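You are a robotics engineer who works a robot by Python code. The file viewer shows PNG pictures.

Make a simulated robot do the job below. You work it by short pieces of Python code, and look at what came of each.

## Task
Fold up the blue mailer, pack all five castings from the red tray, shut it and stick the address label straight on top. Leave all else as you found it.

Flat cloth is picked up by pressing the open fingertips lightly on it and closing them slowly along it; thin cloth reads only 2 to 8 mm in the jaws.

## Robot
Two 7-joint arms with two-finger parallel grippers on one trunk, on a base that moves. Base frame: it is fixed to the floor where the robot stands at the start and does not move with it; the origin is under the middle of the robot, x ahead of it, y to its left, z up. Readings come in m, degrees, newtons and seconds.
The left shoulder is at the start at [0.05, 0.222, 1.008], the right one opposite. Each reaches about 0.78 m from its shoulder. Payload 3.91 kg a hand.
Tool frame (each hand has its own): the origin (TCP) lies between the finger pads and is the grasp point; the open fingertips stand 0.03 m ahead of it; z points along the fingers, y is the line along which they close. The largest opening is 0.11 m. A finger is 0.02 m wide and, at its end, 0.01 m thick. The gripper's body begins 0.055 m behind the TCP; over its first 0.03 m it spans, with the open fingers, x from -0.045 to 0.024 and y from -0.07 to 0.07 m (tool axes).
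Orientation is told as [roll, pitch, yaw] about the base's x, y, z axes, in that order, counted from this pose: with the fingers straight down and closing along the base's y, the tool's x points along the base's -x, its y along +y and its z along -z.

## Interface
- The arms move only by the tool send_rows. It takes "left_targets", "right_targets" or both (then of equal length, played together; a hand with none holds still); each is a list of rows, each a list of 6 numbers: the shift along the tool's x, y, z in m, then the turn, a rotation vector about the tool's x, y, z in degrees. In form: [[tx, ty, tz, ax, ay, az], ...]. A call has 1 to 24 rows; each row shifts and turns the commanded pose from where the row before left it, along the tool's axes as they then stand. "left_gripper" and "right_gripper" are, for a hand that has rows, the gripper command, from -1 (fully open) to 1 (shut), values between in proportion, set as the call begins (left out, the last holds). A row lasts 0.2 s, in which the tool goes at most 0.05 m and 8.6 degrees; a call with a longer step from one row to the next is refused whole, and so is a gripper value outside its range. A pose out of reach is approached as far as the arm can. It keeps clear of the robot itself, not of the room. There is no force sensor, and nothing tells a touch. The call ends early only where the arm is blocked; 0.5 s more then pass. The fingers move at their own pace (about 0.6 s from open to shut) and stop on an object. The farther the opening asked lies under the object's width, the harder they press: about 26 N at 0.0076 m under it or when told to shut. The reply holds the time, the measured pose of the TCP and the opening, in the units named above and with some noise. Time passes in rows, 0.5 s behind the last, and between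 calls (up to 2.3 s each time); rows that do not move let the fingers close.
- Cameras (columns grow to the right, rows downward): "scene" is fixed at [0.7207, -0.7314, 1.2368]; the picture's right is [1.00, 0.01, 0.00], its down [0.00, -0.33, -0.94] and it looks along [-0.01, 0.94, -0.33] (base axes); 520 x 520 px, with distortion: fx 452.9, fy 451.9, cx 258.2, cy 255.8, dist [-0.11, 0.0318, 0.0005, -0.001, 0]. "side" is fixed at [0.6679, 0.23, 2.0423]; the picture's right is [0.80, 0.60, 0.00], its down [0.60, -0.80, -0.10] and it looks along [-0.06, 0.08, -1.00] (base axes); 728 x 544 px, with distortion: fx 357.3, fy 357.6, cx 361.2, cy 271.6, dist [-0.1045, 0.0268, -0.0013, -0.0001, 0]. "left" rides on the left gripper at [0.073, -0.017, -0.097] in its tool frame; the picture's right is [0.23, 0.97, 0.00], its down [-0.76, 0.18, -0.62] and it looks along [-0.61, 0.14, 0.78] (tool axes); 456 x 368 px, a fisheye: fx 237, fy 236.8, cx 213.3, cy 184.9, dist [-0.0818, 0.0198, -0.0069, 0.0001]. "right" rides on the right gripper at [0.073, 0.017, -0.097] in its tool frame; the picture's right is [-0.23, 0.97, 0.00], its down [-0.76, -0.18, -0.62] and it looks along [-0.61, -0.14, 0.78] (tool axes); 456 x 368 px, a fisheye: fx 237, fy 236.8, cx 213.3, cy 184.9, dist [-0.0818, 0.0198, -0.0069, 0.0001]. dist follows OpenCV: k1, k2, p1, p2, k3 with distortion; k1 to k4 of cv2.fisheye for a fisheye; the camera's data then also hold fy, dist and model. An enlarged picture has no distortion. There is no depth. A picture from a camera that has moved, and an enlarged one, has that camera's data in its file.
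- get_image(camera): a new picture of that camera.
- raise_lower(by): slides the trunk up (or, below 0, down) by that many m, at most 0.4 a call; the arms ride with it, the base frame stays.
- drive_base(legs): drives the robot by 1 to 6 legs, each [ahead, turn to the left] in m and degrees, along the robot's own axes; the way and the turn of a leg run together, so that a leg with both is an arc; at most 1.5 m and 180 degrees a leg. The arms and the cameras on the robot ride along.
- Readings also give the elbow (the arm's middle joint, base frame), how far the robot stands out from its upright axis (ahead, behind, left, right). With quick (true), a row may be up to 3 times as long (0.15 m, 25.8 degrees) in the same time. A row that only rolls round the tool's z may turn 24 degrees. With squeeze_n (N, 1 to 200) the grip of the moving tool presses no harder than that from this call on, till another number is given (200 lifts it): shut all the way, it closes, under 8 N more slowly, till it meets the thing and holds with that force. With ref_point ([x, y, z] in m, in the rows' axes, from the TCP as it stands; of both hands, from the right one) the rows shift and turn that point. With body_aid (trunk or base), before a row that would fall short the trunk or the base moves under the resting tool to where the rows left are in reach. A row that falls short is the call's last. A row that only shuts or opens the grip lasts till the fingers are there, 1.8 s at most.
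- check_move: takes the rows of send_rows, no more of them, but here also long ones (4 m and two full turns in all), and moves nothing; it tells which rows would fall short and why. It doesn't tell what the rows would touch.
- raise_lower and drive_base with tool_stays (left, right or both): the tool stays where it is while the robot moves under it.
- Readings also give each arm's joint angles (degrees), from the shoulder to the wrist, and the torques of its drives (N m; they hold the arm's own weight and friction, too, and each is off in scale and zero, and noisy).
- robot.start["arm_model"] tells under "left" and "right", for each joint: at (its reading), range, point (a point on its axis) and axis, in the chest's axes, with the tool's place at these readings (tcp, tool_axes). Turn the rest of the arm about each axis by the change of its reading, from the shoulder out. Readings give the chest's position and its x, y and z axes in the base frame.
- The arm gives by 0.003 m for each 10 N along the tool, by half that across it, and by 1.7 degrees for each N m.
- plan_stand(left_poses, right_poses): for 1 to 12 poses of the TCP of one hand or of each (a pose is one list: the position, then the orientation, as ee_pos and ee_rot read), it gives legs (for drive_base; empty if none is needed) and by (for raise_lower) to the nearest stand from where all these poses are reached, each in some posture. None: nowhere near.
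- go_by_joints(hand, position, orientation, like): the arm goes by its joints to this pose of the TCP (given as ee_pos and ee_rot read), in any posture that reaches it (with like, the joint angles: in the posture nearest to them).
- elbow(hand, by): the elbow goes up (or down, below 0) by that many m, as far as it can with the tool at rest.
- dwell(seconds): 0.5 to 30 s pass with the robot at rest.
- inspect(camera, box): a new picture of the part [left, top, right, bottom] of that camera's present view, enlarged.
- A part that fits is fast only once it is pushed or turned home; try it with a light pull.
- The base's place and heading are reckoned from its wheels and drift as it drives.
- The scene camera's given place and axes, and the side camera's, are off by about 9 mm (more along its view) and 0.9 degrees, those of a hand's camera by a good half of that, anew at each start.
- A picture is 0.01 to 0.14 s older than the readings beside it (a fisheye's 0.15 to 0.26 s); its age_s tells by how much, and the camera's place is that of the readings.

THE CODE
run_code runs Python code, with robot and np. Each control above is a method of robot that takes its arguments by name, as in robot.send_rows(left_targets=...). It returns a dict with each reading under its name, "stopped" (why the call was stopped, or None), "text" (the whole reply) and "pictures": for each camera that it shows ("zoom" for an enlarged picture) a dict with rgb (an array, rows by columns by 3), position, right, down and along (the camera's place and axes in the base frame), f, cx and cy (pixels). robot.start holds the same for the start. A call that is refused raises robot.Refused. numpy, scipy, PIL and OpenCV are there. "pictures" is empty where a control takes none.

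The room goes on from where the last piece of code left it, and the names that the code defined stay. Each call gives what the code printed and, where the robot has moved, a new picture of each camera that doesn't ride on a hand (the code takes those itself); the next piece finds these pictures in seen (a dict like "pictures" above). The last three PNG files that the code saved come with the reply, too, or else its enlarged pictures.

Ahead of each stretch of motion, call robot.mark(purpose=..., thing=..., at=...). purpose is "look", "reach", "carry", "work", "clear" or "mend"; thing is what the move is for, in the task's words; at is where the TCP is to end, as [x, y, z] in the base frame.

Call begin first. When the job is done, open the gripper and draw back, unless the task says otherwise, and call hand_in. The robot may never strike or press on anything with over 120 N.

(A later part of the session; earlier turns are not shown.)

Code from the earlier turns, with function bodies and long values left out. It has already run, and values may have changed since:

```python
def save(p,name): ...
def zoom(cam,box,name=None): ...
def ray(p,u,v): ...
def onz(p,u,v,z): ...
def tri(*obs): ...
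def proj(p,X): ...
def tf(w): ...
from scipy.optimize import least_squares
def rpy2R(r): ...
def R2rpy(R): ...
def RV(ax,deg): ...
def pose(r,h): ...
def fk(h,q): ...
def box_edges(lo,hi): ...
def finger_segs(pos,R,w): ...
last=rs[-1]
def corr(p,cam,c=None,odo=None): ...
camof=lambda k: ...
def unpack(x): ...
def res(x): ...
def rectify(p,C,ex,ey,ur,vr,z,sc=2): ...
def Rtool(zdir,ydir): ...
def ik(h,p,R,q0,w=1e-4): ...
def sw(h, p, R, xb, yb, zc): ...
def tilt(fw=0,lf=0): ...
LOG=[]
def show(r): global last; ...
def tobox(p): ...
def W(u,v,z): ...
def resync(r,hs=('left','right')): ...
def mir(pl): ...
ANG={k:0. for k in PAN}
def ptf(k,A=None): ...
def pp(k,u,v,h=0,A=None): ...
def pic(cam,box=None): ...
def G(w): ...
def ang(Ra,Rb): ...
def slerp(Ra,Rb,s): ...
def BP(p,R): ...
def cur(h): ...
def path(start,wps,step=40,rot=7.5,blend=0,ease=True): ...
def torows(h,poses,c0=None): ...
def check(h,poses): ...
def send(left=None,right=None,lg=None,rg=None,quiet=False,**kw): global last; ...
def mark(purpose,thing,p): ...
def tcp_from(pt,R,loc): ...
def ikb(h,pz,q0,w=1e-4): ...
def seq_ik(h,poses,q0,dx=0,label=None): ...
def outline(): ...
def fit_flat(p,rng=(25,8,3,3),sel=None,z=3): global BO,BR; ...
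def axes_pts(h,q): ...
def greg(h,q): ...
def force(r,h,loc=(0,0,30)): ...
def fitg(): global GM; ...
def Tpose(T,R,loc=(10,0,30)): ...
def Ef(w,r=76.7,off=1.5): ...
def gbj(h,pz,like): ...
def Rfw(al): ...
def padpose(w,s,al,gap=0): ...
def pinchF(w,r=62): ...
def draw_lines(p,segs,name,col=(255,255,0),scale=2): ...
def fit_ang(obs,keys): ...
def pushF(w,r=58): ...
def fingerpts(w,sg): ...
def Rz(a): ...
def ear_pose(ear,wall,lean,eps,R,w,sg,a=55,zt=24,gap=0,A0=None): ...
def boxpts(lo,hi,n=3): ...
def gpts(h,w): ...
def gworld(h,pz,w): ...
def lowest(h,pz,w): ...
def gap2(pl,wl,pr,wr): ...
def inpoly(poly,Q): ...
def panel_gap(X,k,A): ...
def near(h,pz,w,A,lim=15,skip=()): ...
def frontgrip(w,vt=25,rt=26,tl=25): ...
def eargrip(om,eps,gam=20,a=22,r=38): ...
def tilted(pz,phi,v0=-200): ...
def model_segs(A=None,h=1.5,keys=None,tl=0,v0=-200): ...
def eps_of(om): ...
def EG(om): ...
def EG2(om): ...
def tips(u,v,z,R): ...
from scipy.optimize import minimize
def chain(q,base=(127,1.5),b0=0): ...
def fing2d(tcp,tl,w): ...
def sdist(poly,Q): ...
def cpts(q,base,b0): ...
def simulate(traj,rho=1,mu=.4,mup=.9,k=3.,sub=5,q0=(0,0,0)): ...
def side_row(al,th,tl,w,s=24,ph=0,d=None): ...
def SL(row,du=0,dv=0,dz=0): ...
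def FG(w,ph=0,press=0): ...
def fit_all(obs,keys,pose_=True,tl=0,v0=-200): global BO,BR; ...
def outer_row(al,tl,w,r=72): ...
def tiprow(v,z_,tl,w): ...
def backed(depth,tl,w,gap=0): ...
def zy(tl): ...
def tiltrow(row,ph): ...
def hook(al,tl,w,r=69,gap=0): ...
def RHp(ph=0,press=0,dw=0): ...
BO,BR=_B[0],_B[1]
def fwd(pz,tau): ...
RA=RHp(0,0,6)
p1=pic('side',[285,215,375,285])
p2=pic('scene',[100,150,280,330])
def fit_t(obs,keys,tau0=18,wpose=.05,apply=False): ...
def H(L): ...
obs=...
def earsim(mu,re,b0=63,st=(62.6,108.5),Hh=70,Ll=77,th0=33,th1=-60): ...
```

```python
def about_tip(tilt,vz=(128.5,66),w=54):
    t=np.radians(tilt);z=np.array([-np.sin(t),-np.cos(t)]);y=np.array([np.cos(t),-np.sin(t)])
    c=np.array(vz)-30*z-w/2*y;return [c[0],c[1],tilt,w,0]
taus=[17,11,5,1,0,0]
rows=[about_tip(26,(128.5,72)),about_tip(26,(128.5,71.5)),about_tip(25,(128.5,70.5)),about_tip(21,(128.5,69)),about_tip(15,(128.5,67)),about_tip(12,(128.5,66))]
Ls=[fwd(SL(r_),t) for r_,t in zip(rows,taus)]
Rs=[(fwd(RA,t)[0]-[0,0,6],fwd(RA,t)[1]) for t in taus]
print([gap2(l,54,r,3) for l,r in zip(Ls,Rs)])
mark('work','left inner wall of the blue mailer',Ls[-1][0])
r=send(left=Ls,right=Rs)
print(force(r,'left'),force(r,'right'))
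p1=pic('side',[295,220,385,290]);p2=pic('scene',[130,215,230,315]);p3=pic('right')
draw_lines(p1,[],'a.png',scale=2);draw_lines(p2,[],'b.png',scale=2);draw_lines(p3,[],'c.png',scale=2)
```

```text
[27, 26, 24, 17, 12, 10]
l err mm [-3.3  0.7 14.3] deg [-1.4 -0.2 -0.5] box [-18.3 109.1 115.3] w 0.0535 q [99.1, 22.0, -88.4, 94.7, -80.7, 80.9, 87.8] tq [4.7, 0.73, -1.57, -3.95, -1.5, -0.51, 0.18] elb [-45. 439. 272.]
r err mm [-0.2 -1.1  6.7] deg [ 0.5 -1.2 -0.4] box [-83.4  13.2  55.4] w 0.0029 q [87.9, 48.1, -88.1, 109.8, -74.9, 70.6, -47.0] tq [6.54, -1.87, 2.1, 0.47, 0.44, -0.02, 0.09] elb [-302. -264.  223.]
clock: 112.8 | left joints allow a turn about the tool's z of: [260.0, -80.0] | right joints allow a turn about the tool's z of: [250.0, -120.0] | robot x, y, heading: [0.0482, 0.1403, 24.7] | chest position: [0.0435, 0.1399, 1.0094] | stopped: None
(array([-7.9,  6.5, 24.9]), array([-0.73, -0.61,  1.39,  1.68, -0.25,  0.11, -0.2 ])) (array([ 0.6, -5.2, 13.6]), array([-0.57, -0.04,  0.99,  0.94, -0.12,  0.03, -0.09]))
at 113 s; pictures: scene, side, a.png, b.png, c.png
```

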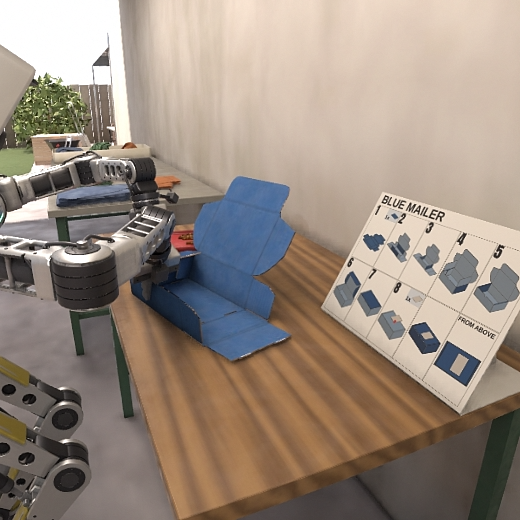

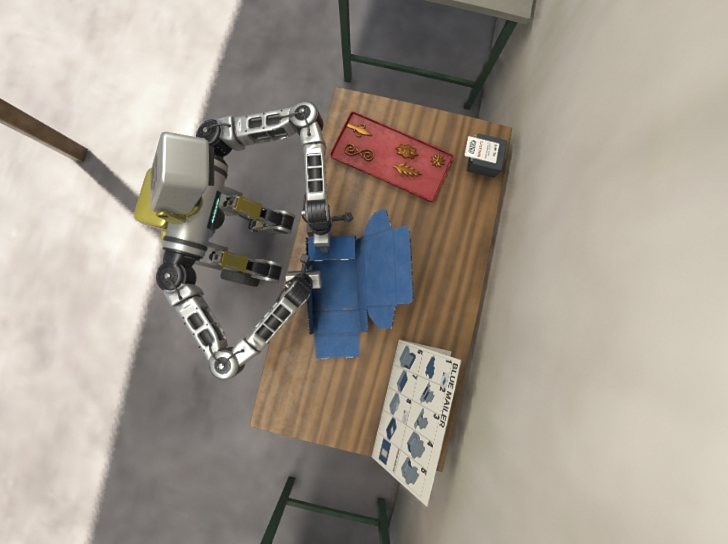

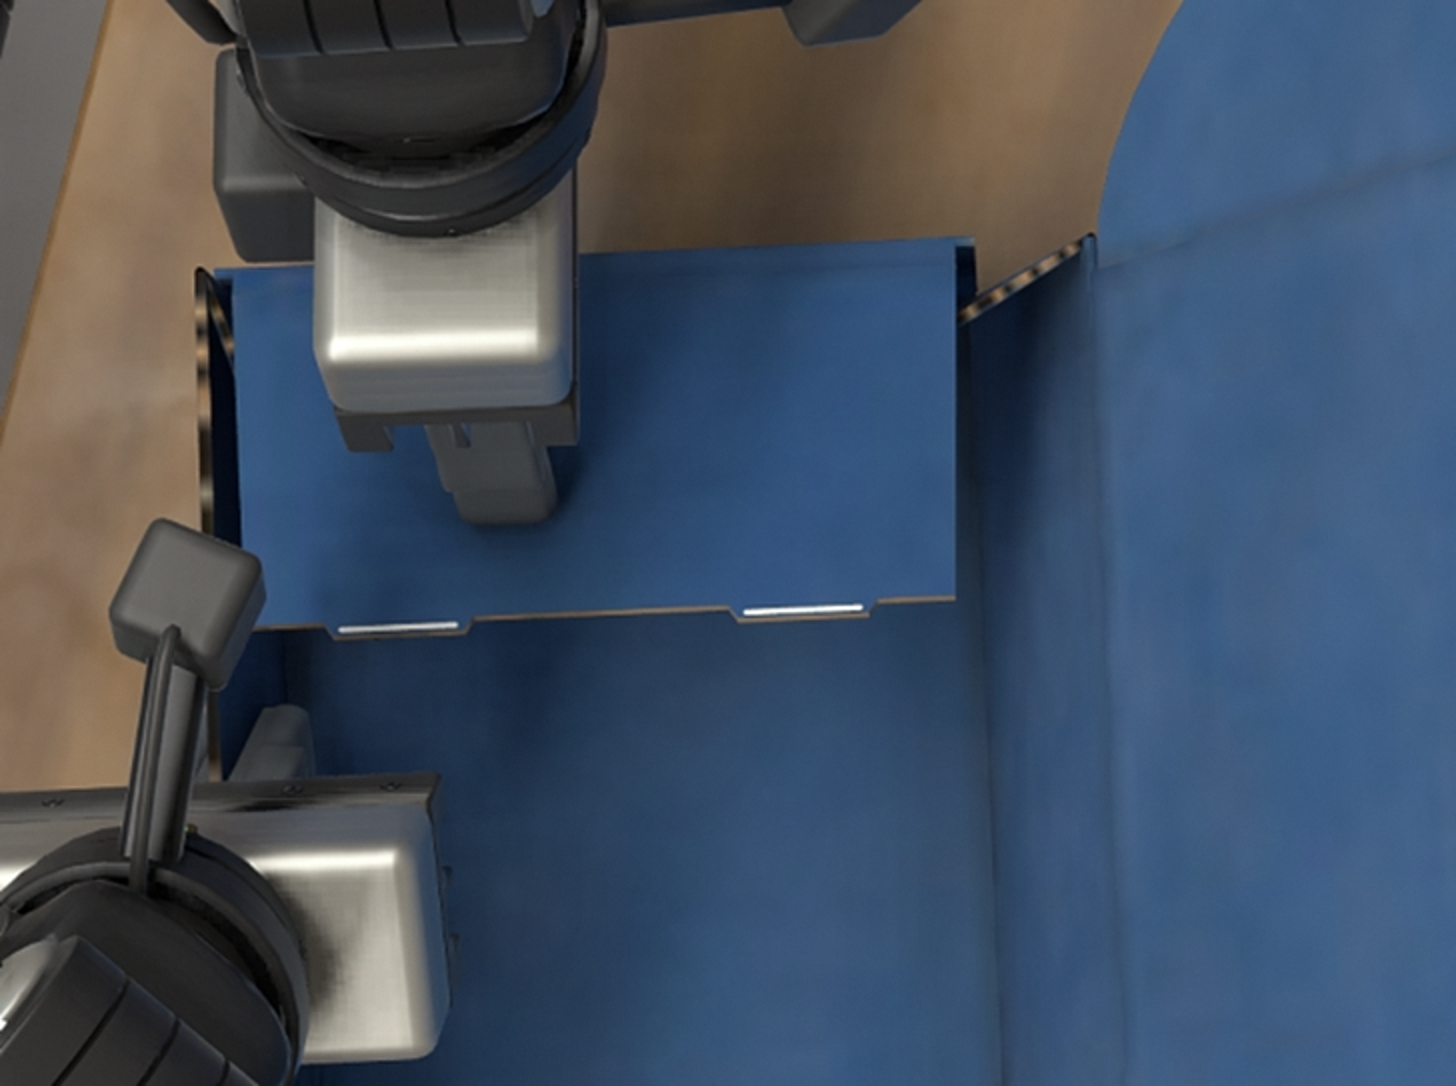

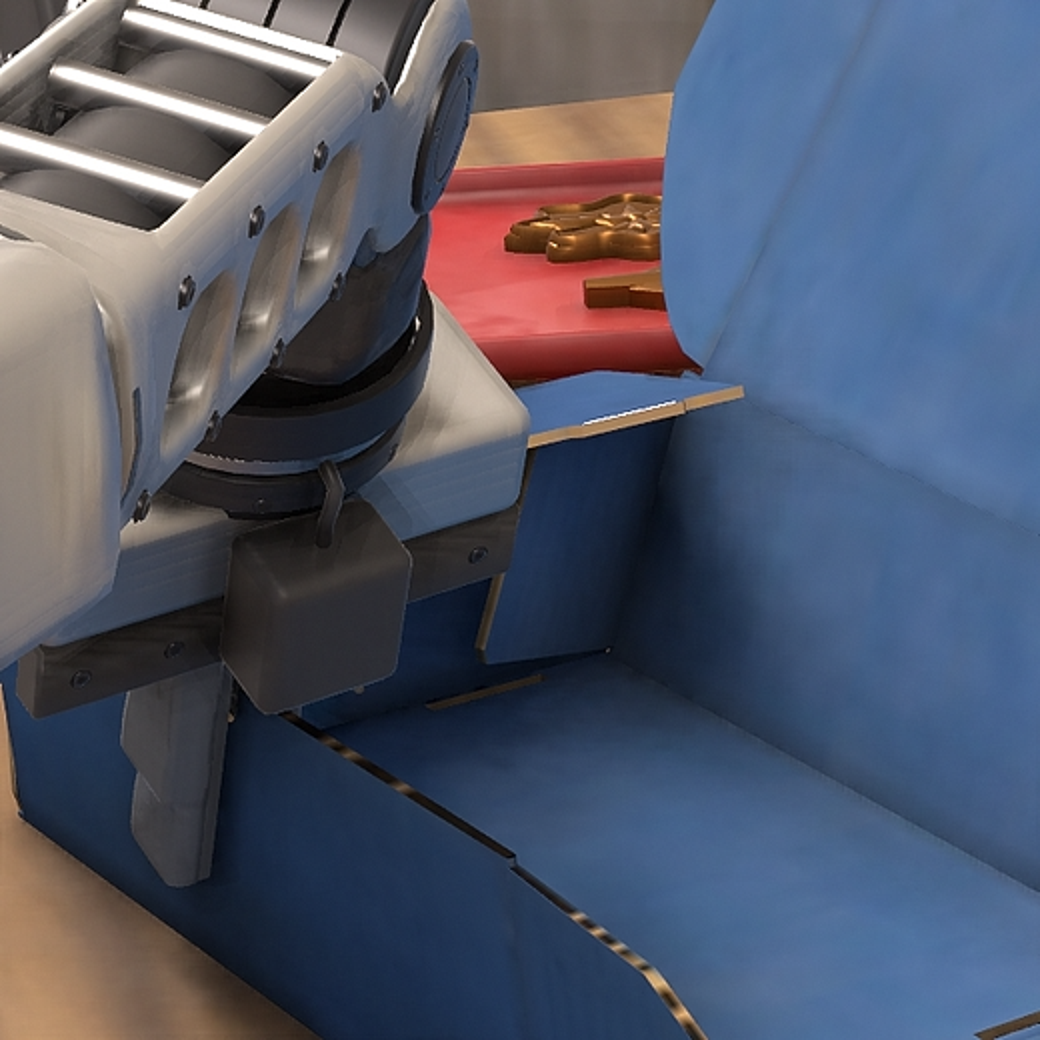

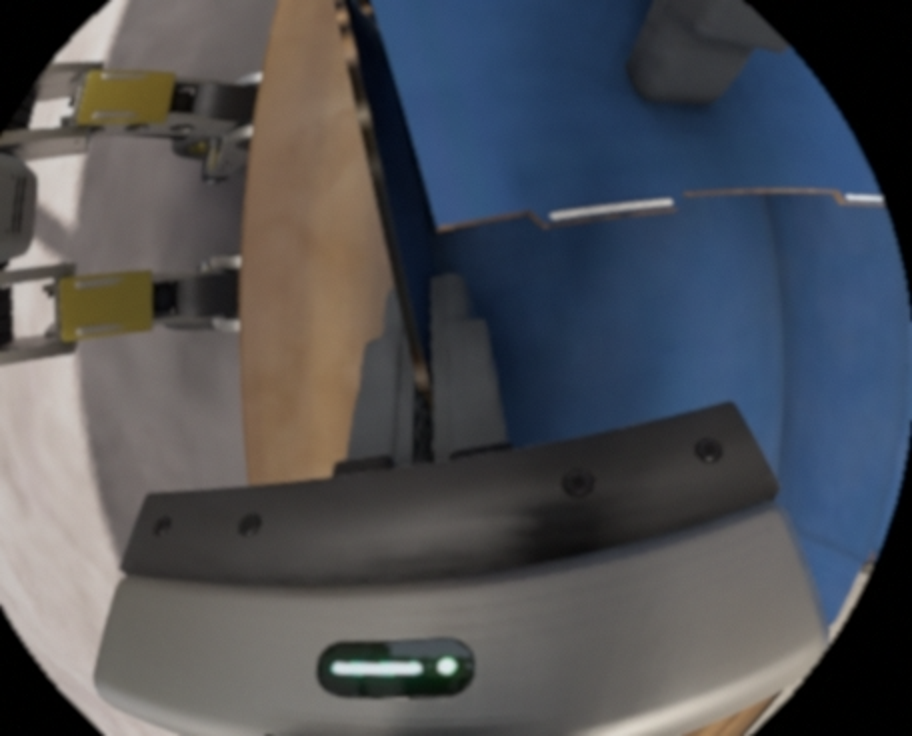

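```python
obs=H([(p1,'outL',82.3,206.3,-1.5,974,238),(p1,'outL',-82.3,206.3,-1.5,214,269),(p1,'inL',75.5,288,-1.5,955,596),(p2,'inL',75.5,288,-1.5,742,386),(p1,'inL',-30.5,291,-1.5,466,630),
(p2,'ebL',86.5,201.5,0,480,656),(p2,'ebL',85,124,0,608,648),(p1,'ebL',157,124,0,1092,238),(p1,'front',-158,125,0,201,271),(p2,'front',-158,-125,0,513,858),(p2,'base',-81.3,125,-1.5,20,813),(p2,'base',43,121,1.5,486,692)])
x=fit_t(obs,['back','ebL','outL','topL','inL','front'],tau0=0)
for k,u,v in [('ebL',153.3,178),('ebL',151,202),('outL',82,206.3),('topL',79,212.3),('inL',75,288)]: print(k,u,v,np.round(pp(k,u,v,0),1))
p3=pic('left');p4=pic('left',[130,90,250,200])
draw_lines(p3,model_segs(ANG,keys=['outL','topL','inL']),'a.png',scale=2);draw_lines(p4,[],'b.png',scale=2)
p5=pic('side',[300,230,324,248]);draw_lines(p5,[],'c.png',scale=1)
```

```text
shift,tau [-0.5  2.4  0.2 -0.9] {'back': 69.1, 'ebL': 122.0, 'outL': 93.3, 'topL': 50.3, 'inL': 26.0, 'front': 86.3} res mm [-0.2 -0.1  0.3  0.2  0.6 -0.3  0.5  0.2 -1.3 -0.1  0.  -0.   0.6 -0.1 -0.1  0.4 -0.5 -0.7  0.2 -0.8  0.6  0.7 -0.7  0.1]
ebL 153.3 178 [64.3 95.4 85.1]
ebL 151 202 [44.5 82.6 90.2]
outL 82 206.3 [ 82.  122.4  80.7]
topL 79 212.3 [ 79.  117.6  84.2]
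inL 75 288 [75.  43.1 97.8]
at 113 s; pictures: a.png, b.png, c.png
```

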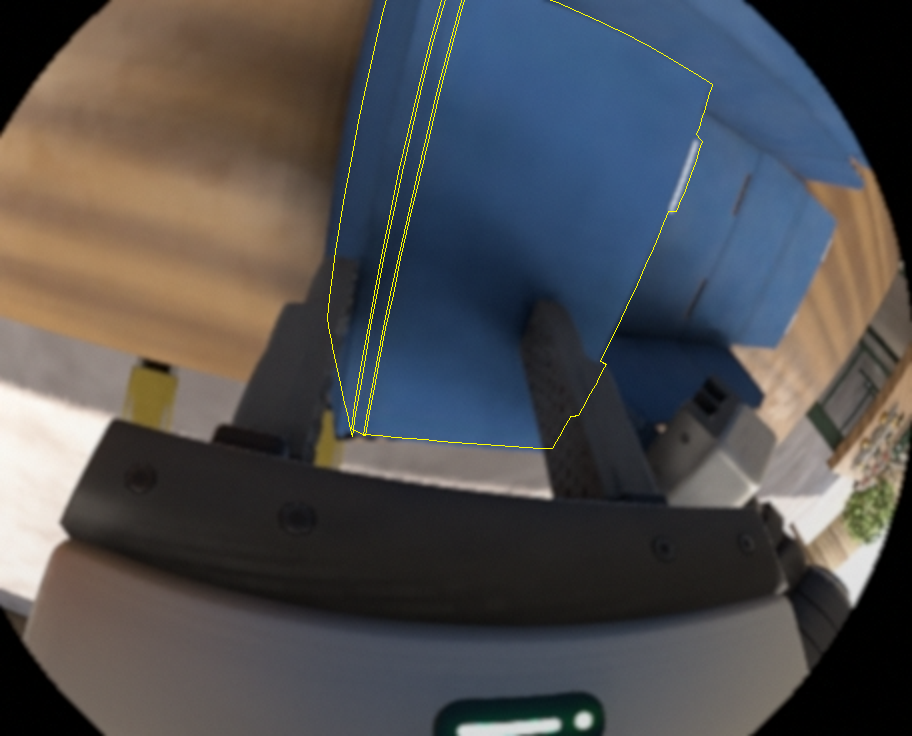

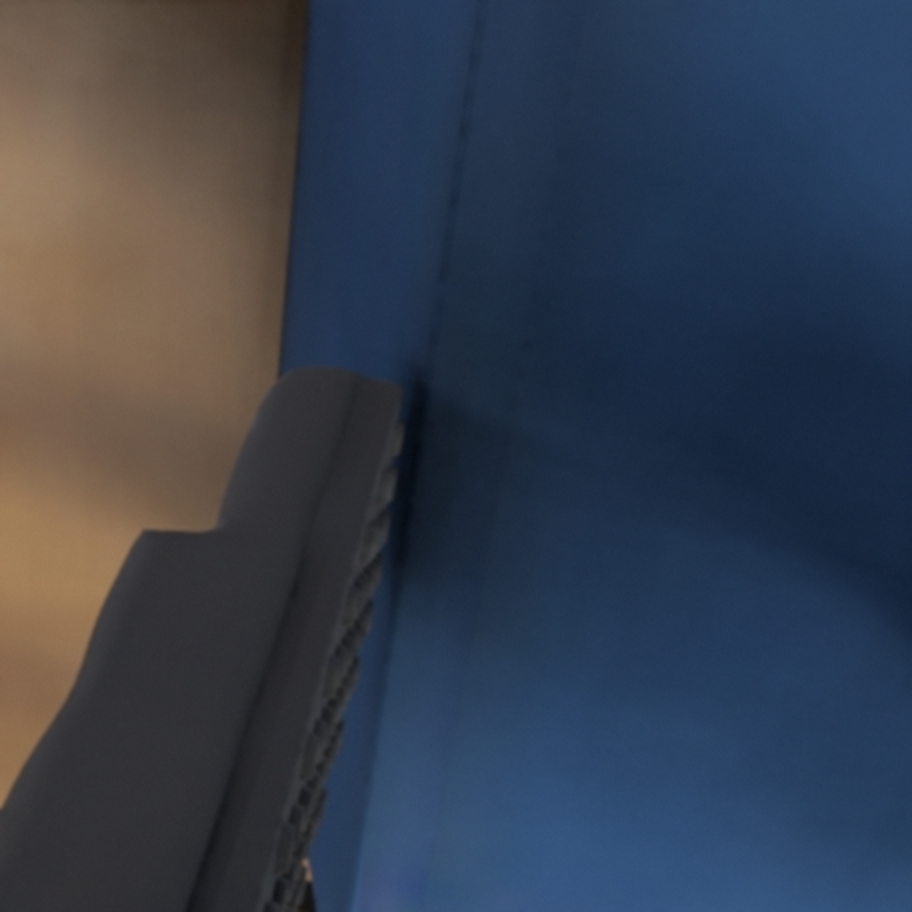

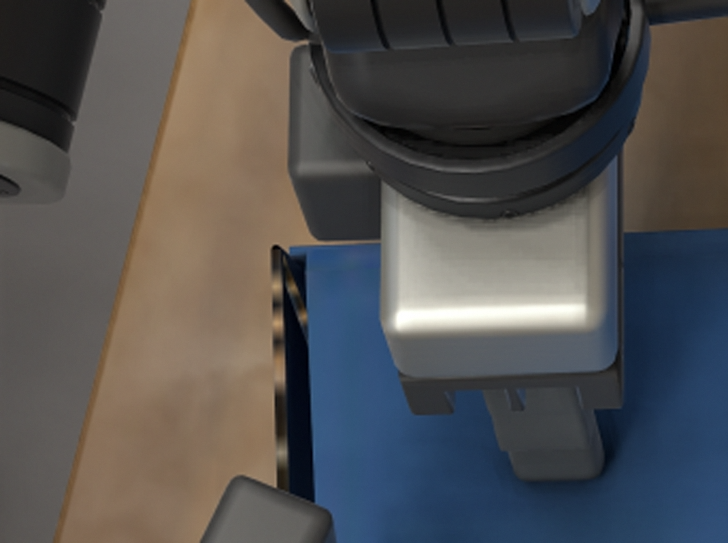

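```python
p1=pic('side',[290,270,410,365]);p2=pic('scene',[170,270,300,400])
ANG.update(efL=160)
draw_lines(p1,model_segs(ANG),'a.png',scale=2);draw_lines(p2,model_segs(ANG),'b.png',scale=2)
```

```text
at 113 s; pictures: a.png, b.png
```

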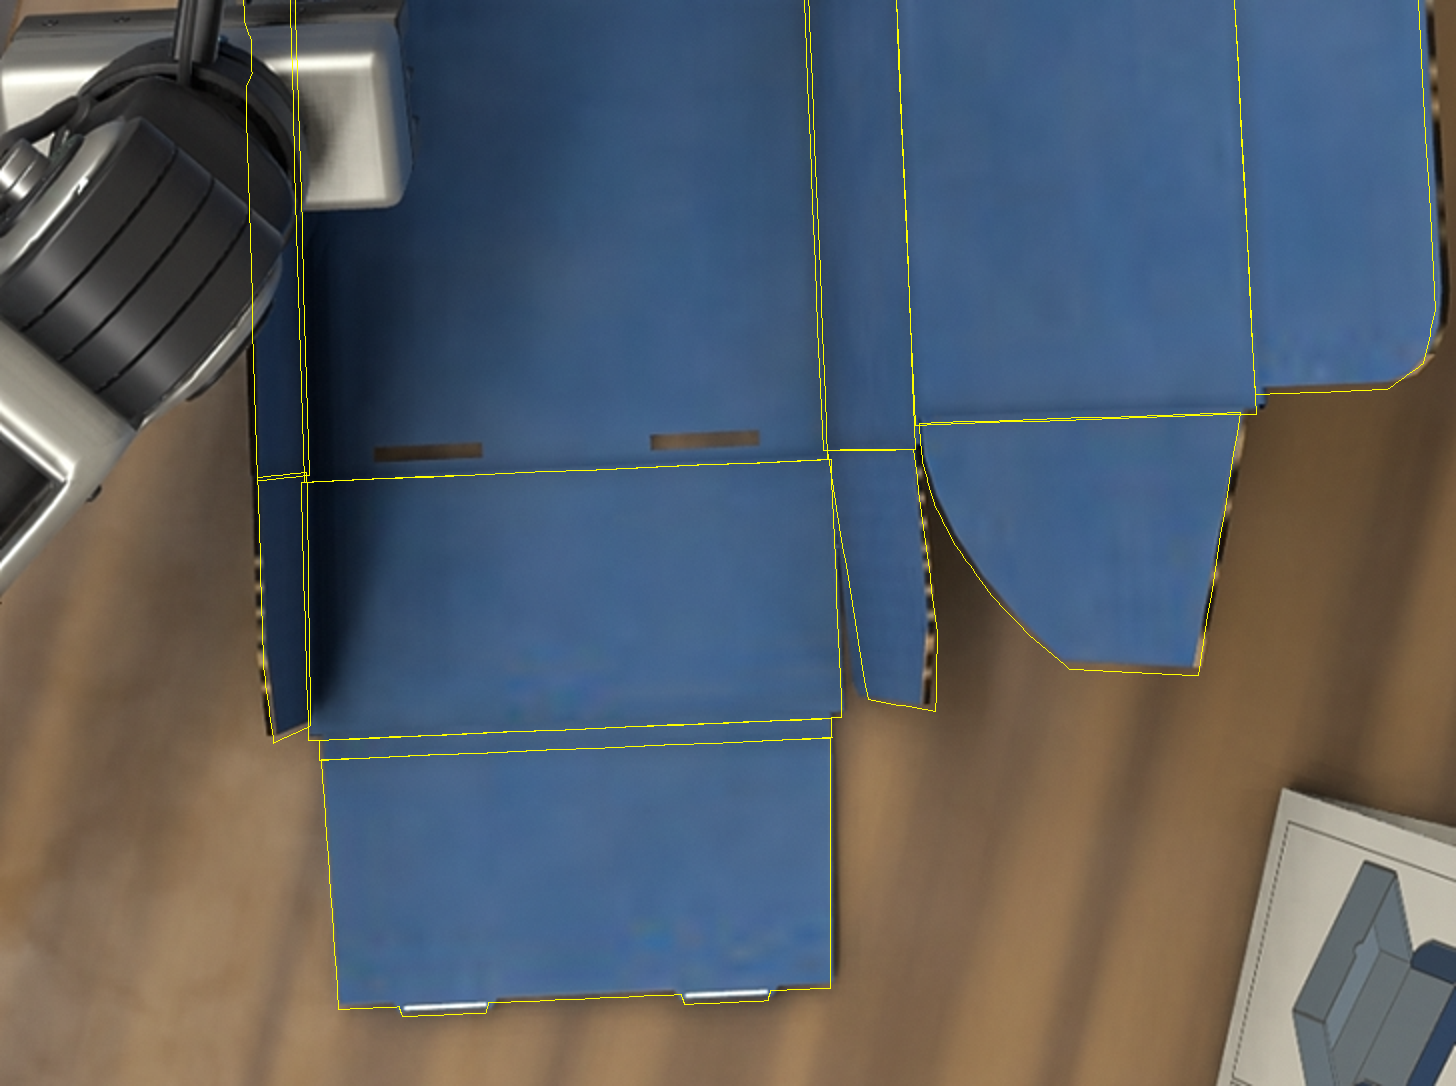

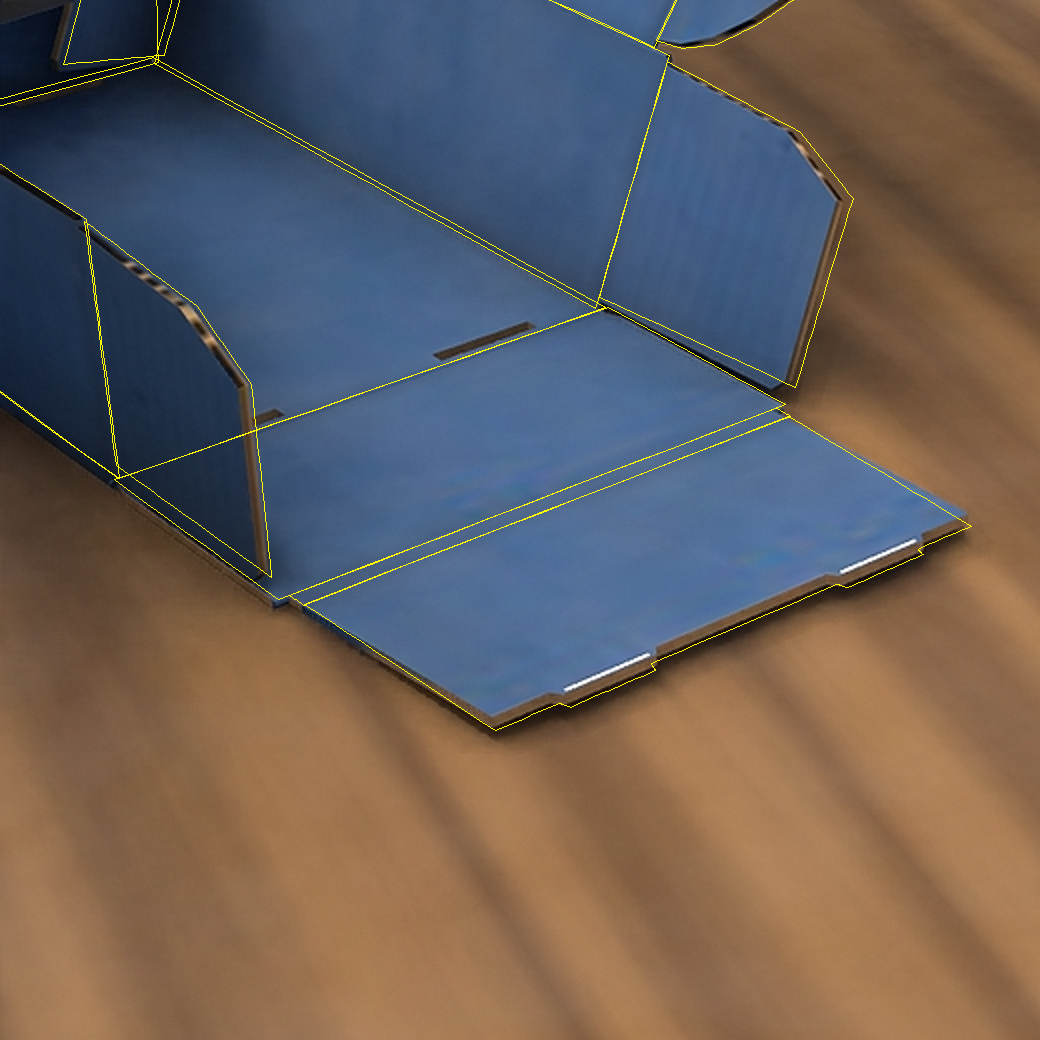

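```python
BO=BO+BR@np.array([-.3,2.0,0])/1000
print([k for k in LOG[-1].keys()])
names=[k for k,v in globals().items() if isinstance(v,list) and len(v)>3 and isinstance(v[0],tuple) and len(v[0])>=2 and isinstance(v[0][1],np.ndarray) and v[0][1].shape==(3,3)]
print([(k,len(globals()[k])) for k in names])
for i,r_ in enumerate(LOG):
    try: print(i,r_.get('clock',r_.get('time')),np.round(tobox(np.array(r_['left_ee_pos']))),round(r_['left_gripper_width']*1000) if 'left_gripper_width' in r_ else '')
    except Exception as e: print(i,'?',e)
```

```text
['stopped', 'text', 'clock', 'left_ee_pos', 'left_ee_rot', 'left_width', 'left_joint angles', 'left_joint torques', 'left_elbow', 'right_ee_pos', 'right_ee_rot', 'right_width', 'right_joint angles', 'right_joint torques', 'right_elbow', "left joints allow a turn about the tool's z of", "right joints allow a turn about the tool's z of", 'trunk travel left (down, up)', 'robot x, y, heading', 'stands out', 'chest position', 'chest axes', 'pictures']
[('pr_', 8), ('pl_', 9), ('app', 6), ('lift', 8), ('ep', 13), ('Ls', 6), ('Rs', 6)]
0 12.0 [-116.  691.  195.] 
1 15.6 [-116.  690.  195.] 
2 17.4 [-117.  691.  195.] 
3 25.5 [-196.   86.    1.] 
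4 27.5 [-174.   87.   64.] 
5 31.5 [-155.  102.   22.] 
6 33.6 [-128.  105.   70.] 
7 34.7 [-106.  104.   89.] 
8 37.7 [-55. 107.  75.] 
9 39.1 [-89. 105.  93.] 
10 41.0 [-103.  108.   73.] 
11 44.1 [ -1. 108.  68.] 
12 54.1 [-83. 107.  83.] 
13 58.2 [-38. 127.  53.] 
14 60.6 [-13. 188.  60.] 
15 73.4 [129. 234.  57.] 
16 74.1 [130. 233.  57.] 
17 75.5 [129. 233.  57.] 
18 77.0 [128. 165.  60.] 
19 77.8 [128. 165.  60.] 
20 81.5 [ 83. 176.  48.] 
21 84.2 [ 56. 172.  49.] 
22 86.6 [ 51. 174.  43.] 
23 89.8 [ 82. 175.  48.] 
24 94.2 [  3. 113.  37.] 
25 96.3 [  2. 191.  42.] 
26 100.1 [-16. 344.  58.] 
27 102.3 [-15. 242. 102.] 
28 104.4 [-15. 207.  61.] 
29 105.8 [-14. 205.  68.] 
30 108.1 [-16. 133. 111.] 
31 109.2 [-16. 117. 108.] 
32 111.2 [-55. 117. 127.] 
33 112.8 [-18. 107. 115.]
at 113 s; pictures: none, as the robot has not moved
```

```python
print(cur('left')[0])
uS=-16
rows=[about_tip(16,(129.5,67),58),about_tip(21,(130.5,64),58),about_tip(25,(130,61),58)]
Ls=[SL(r_) for r_ in rows];print([np.round(l[0],1) for l in Ls])
mark('mend','left side wall of the blue mailer',Ls[-1][0])
r=send(left=Ls,lg=G(58))
print(force(r,'left'),force(r,'right'))
p1=pic('side',[295,220,385,290]);p2=pic('scene',[130,215,230,315]);p3=pic('left')
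draw_lines(p1,[],'a.png',scale=2);draw_lines(p2,[],'b.png',scale=2);draw_lines(p3,[],'c.png',scale=2)
```

```text
[-14.7    106.3274 100.958 ]
[array([-16. , 109.9, 103.8]), array([-16. , 114.2, 102.4]), array([-16. , 116.4, 100.4])]
l err mm [-3.1 -1.1  7. ] deg [-0.9 -0.2 -0.1] box [-19.1 115.3 107.4] w 0.0579 q [94.2, 31.3, -85.8, 103.7, -84.2, 69.5, 87.6] tq [8.06, 1.79, 3.79, -2.65, -0.71, 0.1, 0.17] elb [-45. 485. 247.]
r err mm [ 0.4 -1.2  6.7] deg [ 0.6 -0.8 -0.2] box [-82.5  11.1  55.4] w 0.0028 q [88.0, 48.0, -88.1, 109.7, -74.6, 70.9, -46.9] tq [6.17, -1.78, 1.67, 0.01, 0.05, 0.07, 0.06] elb [-304. -263.  220.]
clock: 113.8 | left joints allow a turn about the tool's z of: [260.0, -80.0] | robot x, y, heading: [0.0483, 0.1402, 24.7] | chest position: [0.0438, 0.1397, 1.0094] | stopped: None
(array([-4.1,  1.7, 10.6]), array([ 0.42, -1.09,  0.19,  0.97, -0.2 ,  0.12, -0.2 ])) (array([-0.4, -4.5, 15.5]), array([-0.61,  0.19,  0.9 ,  0.92, -0.1 ,  0.01, -0.06]))
at 114 s; pictures: scene, side, a.png, b.png, c.png
```

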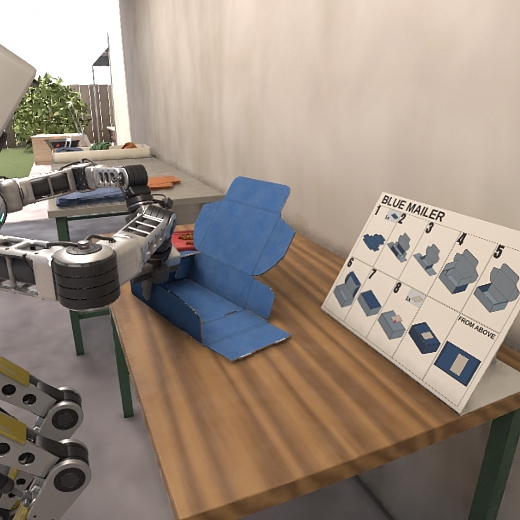

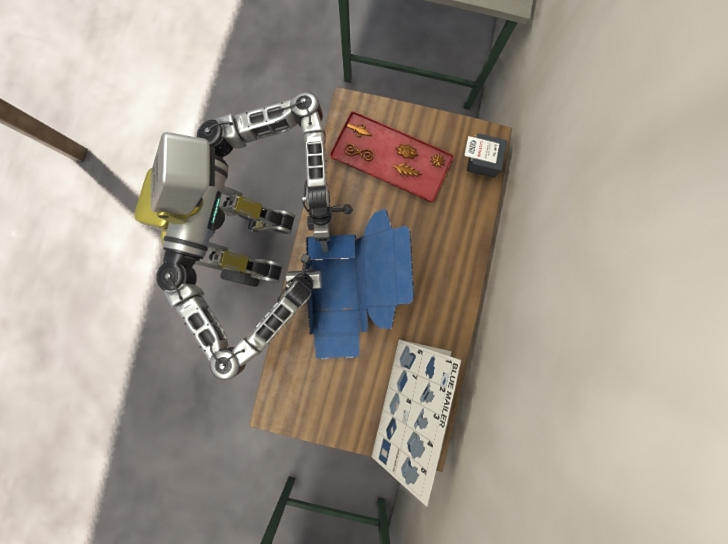

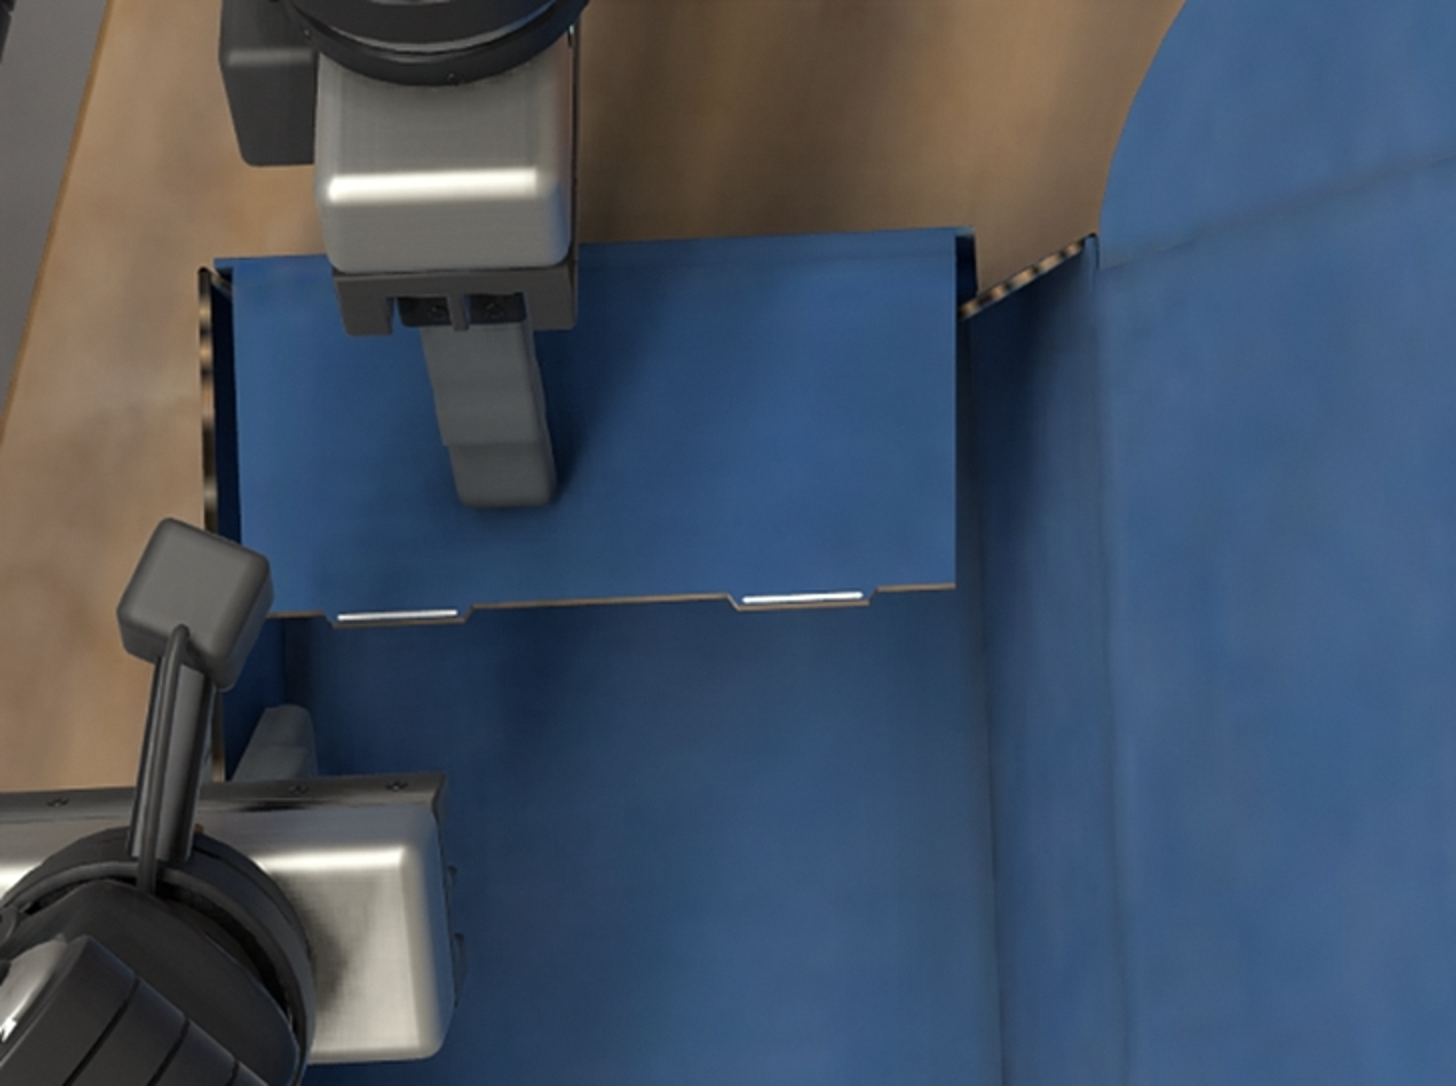

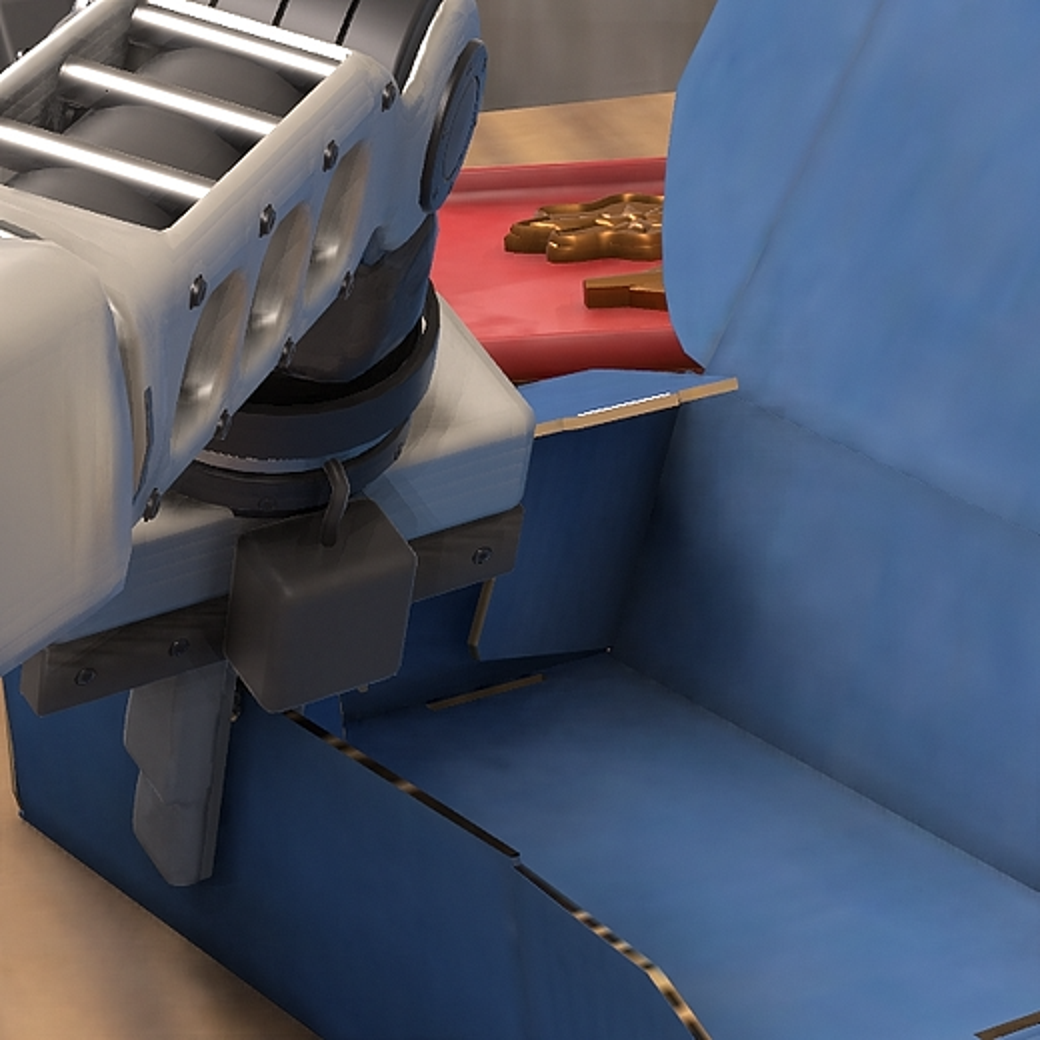

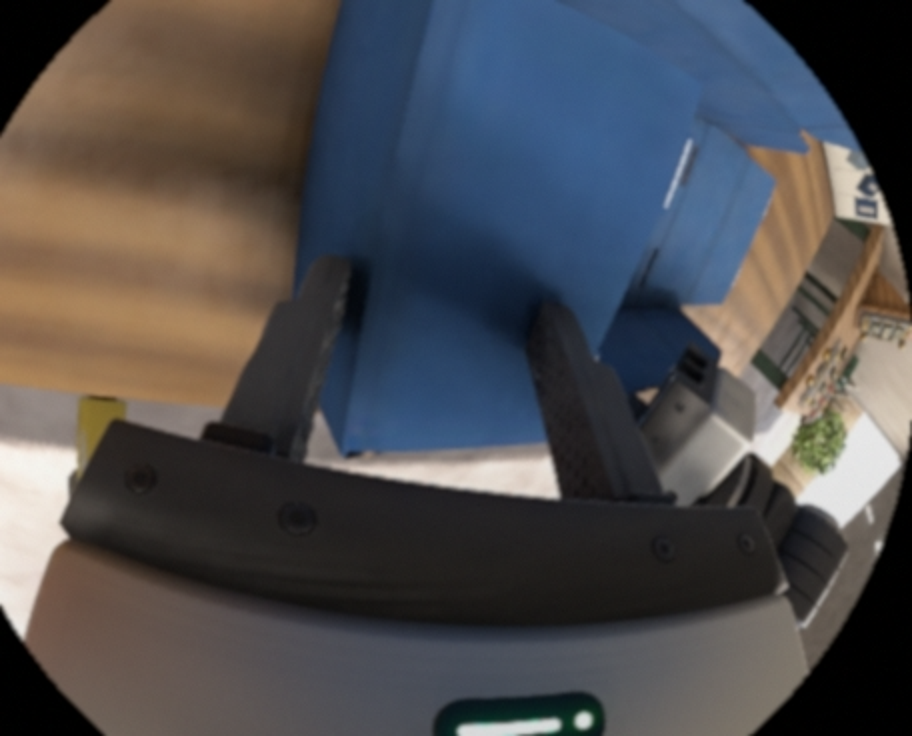

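```python
def RT(psi,tilt):
    s=np.radians(90-tilt);p=np.radians(psi)
    return Rtool([np.sin(p)*np.cos(s),np.cos(p)*np.cos(s),-np.sin(s)],[np.cos(p),-np.sin(p),0])
print(np.round(RT(0,25),2),np.round(cur('right')[1],2))
ANG.update(back=69,lid=-13,efR=-1,ebR=-7,outL=91,efL=108,ebL=120,topL=48,inL=30)
A=dict(ANG);A['front']=78
FS=[]
for e,a,tl,g in [(-1,58,38,13),(12,62,43,0),(35,62,47,0),(60,60,50,0),(85,57,50,0),(108,54,50,0),(128,52,50,0),(144,50,50,0),(155,50,50,0)]:
    pz=ear_pose('efR','front',78,e,RT(0,tl),76,-1,a=a,zt=22,gap=g,A0=A);FS.append(pz);B=dict(A,efR=e)
    print(e,np.round(pz[0]),near('right',pz,76,B,lim=12),min(lowest('right',pz,76).values()),gap2(cur('left'),58,pz,76))
A['efR']=86
BS=[]
for e,a,ps,tl,g in [(-7,62,28,52,9),(10,64,28,52,0),(35,62,26,50,0),(60,60,22,48,0),(85,57,17,45,0),(108,54,11,42,0),(128,52,6,39,0),(143,50,2,36,0),(154,50,0,34,0)]:
    pz=ear_pose('ebR','back',69,e,RT(ps,tl),0,0,a=a,zt=22,gap=g,A0=A);BS.append(pz);B=dict(A,ebR=e)
    print(e,np.round(pz[0]),near('right',pz,0,B,lim=12),min(lowest('right',pz,0).values()))
```

```text
[[ 0.    1.    0.  ]
 [ 0.91 -0.    0.42]
 [ 0.42  0.   -0.91]] [[-0.02  1.    0.03]
 [ 0.91  0.01  0.42]
 [ 0.42  0.03 -0.91]]
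-1 [ -75. -200.   46.] {} 15 251
12 [ -39. -207.   44.] {'fing-efR': 0} 15 256
35 [ -16. -202.   42.] {'fing-efR': 0, 'fing-outR': 11} 14 252
60 [   3. -185.   41.] {'fing-efR': 0, 'fing-outR': 11} 14 233
85 [  12. -160.   41.] {'fing-efR': 0, 'fing-outR': 11} 14 210
108 [  10. -138.   41.] {'fing-base': 11, 'fing-efR': 0} 14 188
128 [   2. -121.   41.] {'fing-base': 11, 'fing-efR': 0} 14 173
144 [  -8. -111.   41.] {'fing-base': 11, 'fing-efR': 0} 14 164
155 [ -16. -105.   41.] {'fing-base': 11, 'fing-efR': 0} 14 160
-7 [ 156. -197.   40.] {} 14
10 [ 113. -216.   40.] {} 14
35 [  59. -206.   41.] {'fing-ebR': 2, 'fing-outR': 11} 14
60 [  37. -183.   42.] {'fing-ebR': 0, 'fing-outR': 11} 14
85 [  31. -159.   43.] {'fing-ebR': 0, 'fing-outR': 11} 14
108 [  34. -137.   44.] {'fing-ebR': 0} 15
128 [  41. -121.   45.] {'fing-ebR': 0} 15
143 [  50. -110.   46.] {'fing-ebR': 0} 16
154 [  57. -102.   47.] {'fing-ebR': 0, 'body-flR': 5} 16
at 114 s; pictures: none, as the robot has not moved
```

```python
ch=np.array(last['chest position']);CA=np.array(last['chest axes']).T
Sh={h:tobox(CA@np.array(fk(h,last[h+'_joint angles'])[2][0])+ch) for h in('left','right')};print(Sh)
def ear_pose2(ear,wall,lean,eps,R,w,sg,a=55,zt=24,gap=0,A0=None,h='right'):
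    A=dict(ANG if A0 is None else A0);A[wall]=lean;A[ear]=eps
    p,_=ear_pose(ear,wall,lean,eps,R,w,sg,a,zt,25,A0);n=-ptf(ear,A)[0][:,2];n=n*[1,1,0];n/=np.linalg.norm(n)
    F=np.r_[fingerpts(w,1),fingerpts(w,-1)] if sg==0 else fingerpts(w,sg)
    for s in np.arange(0,90,.5):
        if panel_gap(F@R.T+p-n*s,ear,A)<=gap+.4: break
    return (p-n*s,R)
BS=[];q=last['right_joint angles']
for e,a,ps,tl,g in [(-7,66,45,48,5),(10,66,43,48,0),(35,62,37,48,0),(60,60,29,47,0),(85,57,21,46,0),(108,54,13,44,0),(128,52,6,42,0),(143,50,0,41,0),(154,50,-5,40,0)]:
    pz=ear_pose2('ebR','back',69,e,RT(ps,tl),0,0,a=a,zt=22,gap=g,A0=A);BS.append(pz);B=dict(A,ebR=e)
    print(e,np.round(pz[0]),np.round(pz[0]+30*pz[1][:,2]),near('right',pz,0,B,lim=12),min(lowest('right',pz,0).values()),round(np.linalg.norm(pz[0]-190*pz[1][:,2]-Sh['right'])))
qs=seq_ik('right',FS+BS,q)
```

```text
{'left': array([-356.648 ,  358.1429,  228.9892]), 'right': array([-439.3215,   53.5617,  229.0208])}
-7 [ 143. -197.   42.] [ 159. -181.   22.] {'fing-ebR': 5} 14 600
10 [  97. -212.   42.] [ 112. -195.   22.] {'fing-ebR': 0} 14 577
35 [  59. -205.   42.] [  72. -187.   22.] {'fing-ebR': 0, 'fing-outR': 11} 14 558
60 [  35. -182.   42.] [  45. -162.   22.] {'fing-ebR': 0, 'fing-outR': 11} 14 544
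85 [  29. -159.   43.] [  37. -138.   22.] {'fing-ebR': 0, 'fing-outR': 11} 14 543
108 [  34. -138.   44.] [  38. -117.   22.] {'fing-ebR': 0} 15 549
128 [  41. -122.   44.] [  44. -102.   22.] {'fing-ebR': 0} 15 558
143 [  51. -112.   45.] [ 51. -92.  22.] {'fing-ebR': 0, 'body-flR': 11} 15 571
154 [  59. -104.   45.] [ 57. -85.  22.] {'fing-ebR': 0, 'body-lid': 10, 'body-flR': 1} 15 582
0 [ 80.  60. -82.  74. -57.  90. -92.] 0.0 [-362. -291.  204.]
1 [ 80.  51. -81.  58. -54.  94. -98.] 0.0 [-320. -272.  196.]
2 [  79.   44.  -80.   46.  -52.   98. -102.] 0.0 [-290. -253.  191.]
3 [  79.   39.  -79.   39.  -50.   99. -103.] 0.0 [-269. -237.  187.]
4 [ 79.  38. -79.  44. -50.  95. -99.] 0.0 [-267. -235.  185.]
5 [ 78.  40. -79.  51. -49.  91. -95.] 0.0 [-275. -241.  183.]
6 [ 77.  43. -79.  59. -49.  88. -92.] 0.0 [-286. -249.  181.]
7 [ 76.  45. -79.  65. -49.  85. -90.] 0.0 [-297. -256.  180.]
8 [ 76.  47. -79.  69. -49.  84. -88.] 0.0 [-304. -260.  180.]
9 [ 82.  27. -81.  26. -53.  67. -74.] 0.0 [-225. -194.  193.]
10 [ 80.  41. -81.  47. -53.  64. -69.] 0.0 [-279. -245.  190.]
11 [ 78.  48. -81.  57. -52.  65. -71.] 0.0 [-310. -265.  190.]
12 [ 78.  50. -81.  64. -52.  69. -74.] 0.0 [-319. -271.  191.]
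13 [ 79.  48. -81.  63. -52.  73. -77.] 0.0 [-307. -264.  191.]
14 [ 81.  43. -82.  59. -53.  79. -82.] 0.0 [-284. -250.  194.]
15 [ 82.  37. -83.  53. -54.  84. -87.] 0.0 [-260. -231.  198.]
16 [ 83.  31. -84.  44. -55.  90. -93.] 0.0 [-236. -208.  201.]
17 [ 84.  25. -85.  35. -56.  94. -99.] 0.0 [-216. -183.  204.]
at 114 s; pictures: none, as the robot has not moved
```

```python
BS=[]
for tip,ps,tl,e in [((122,-208),48,50,-7),((102,-205),45,50,9),((76,-194),39,50,33)]:
    pz=tips(tip[0],tip[1],22,RT(ps,tl));BS.append(pz);B=dict(A,ebR=e)
    print(e,np.round(pz[0]),near('right',pz,0,B,lim=14),min(lowest('right',pz,0).values()),round(np.linalg.norm(pz[0]-190*pz[1][:,2]-Sh['right'])))
for e,a,ps,tl,g in [(60,60,32,50,0),(85,57,25,50,0),(108,54,19,50,0),(128,52,15,50,0),(143,50,12,50,0),(154,50,11,50,0)]:
    pz=ear_pose2('ebR','back',69,e,RT(ps,tl),0,0,a=a,zt=22,gap=g,A0=A);BS.append(pz);B=dict(A,ebR=e)
    print(e,np.round(pz[0]),np.round(pz[0]+30*pz[1][:,2]),near('right',pz,0,B,lim=14),min(lowest('right',pz,0).values()),round(np.linalg.norm(pz[0]-190*pz[1][:,2]-Sh['right'])))
c0=cur('right')
P1=[(c0[0]+[8,-12,7],c0[1])]+path((c0[0]+[8,-12,7],c0[1]),[((-63,-60,54),RT(0,27)),((-66,-150,50),RT(0,33)),FS[0]],step=46,ease=False)+FS[1:]
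for pz in P1[:8]: print(np.round(pz[0]),near('right',pz,76,dict(A,efR=-1,front=80),lim=8),gap2(cur('left'),58,pz,76))
P2=path(FS[-1],[((-2,-165,46),RT(6,50)),((50,-228,44),RT(28,50)),((92,-238,42),RT(44,50)),BS[0]],step=46,rot=8.2,ease=False)
for pz in P2: print(np.round(pz[0]),near('right',pz,0,dict(A,efR=100,ebR=-7),lim=14))
check('right',P1);check('right',P1[-3:]+P2+BS[1:])
```

```text
-7 [ 105. -223.   41.] {'fing-ebR': 4} 14 578
9 [  86. -221.   41.] {'fing-ebR': 3} 14 570
33 [  62. -212.   41.] {'fing-ebR': 5, 'fing-outR': 11, 'fing-topR': 11} 14 561
60 [  33. -182.   41.] [  45. -162.   22.] {'fing-ebR': 0, 'fing-outR': 11} 14 538
85 [  27. -159.   41.] [  37. -138.   22.] {'fing-ebR': 0, 'fing-outR': 11} 14 536
108 [  31. -138.   41.] [  38. -116.   22.] {'fing-base': 11, 'fing-ebR': 0, 'fing-outR': 11} 14 540
128 [  38. -123.   41.] [  44. -101.   22.] {'fing-base': 11, 'fing-ebR': 0} 14 547
143 [  47. -114.   41.] [ 52. -91.  22.] {'fing-base': 11, 'fing-ebR': 0, 'body-efR': 12} 14 555
154 [  54. -107.   41.] [ 59. -84.  22.] {'fing-base': 11, 'fing-ebR': 0, 'body-efR': 13} 14 560
[-75.   0.  56.] {} 37
[-67. -39.  55.] {} 79
[-64. -79.  53.] {'fing-front': 5} 123
[ -65. -120.   51.] {'fing-front': 6, 'fing-efR': 6} 167
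[ -68. -160.   49.] {} 211
[ -75. -200.   46.] {} 251
[ -39. -207.   44.] {'fing-efR': -1} 256
[ -16. -202.   42.] {} 252
[  -6. -146.   45.] {'fing-efR': 4}
[   8. -177.   46.] {}
[  26. -198.   45.] {}
[  43. -220.   44.] {}
[  63. -231.   43.] {'fing-topR': 13, 'fing-inR': 13}
[  83. -236.   42.] {'fing-ebR': 8}
[ 105. -223.   41.] {'fing-ebR': 4}
check right every row is in reach
check right every row is in reach
at 115 s; pictures: scene, side
```

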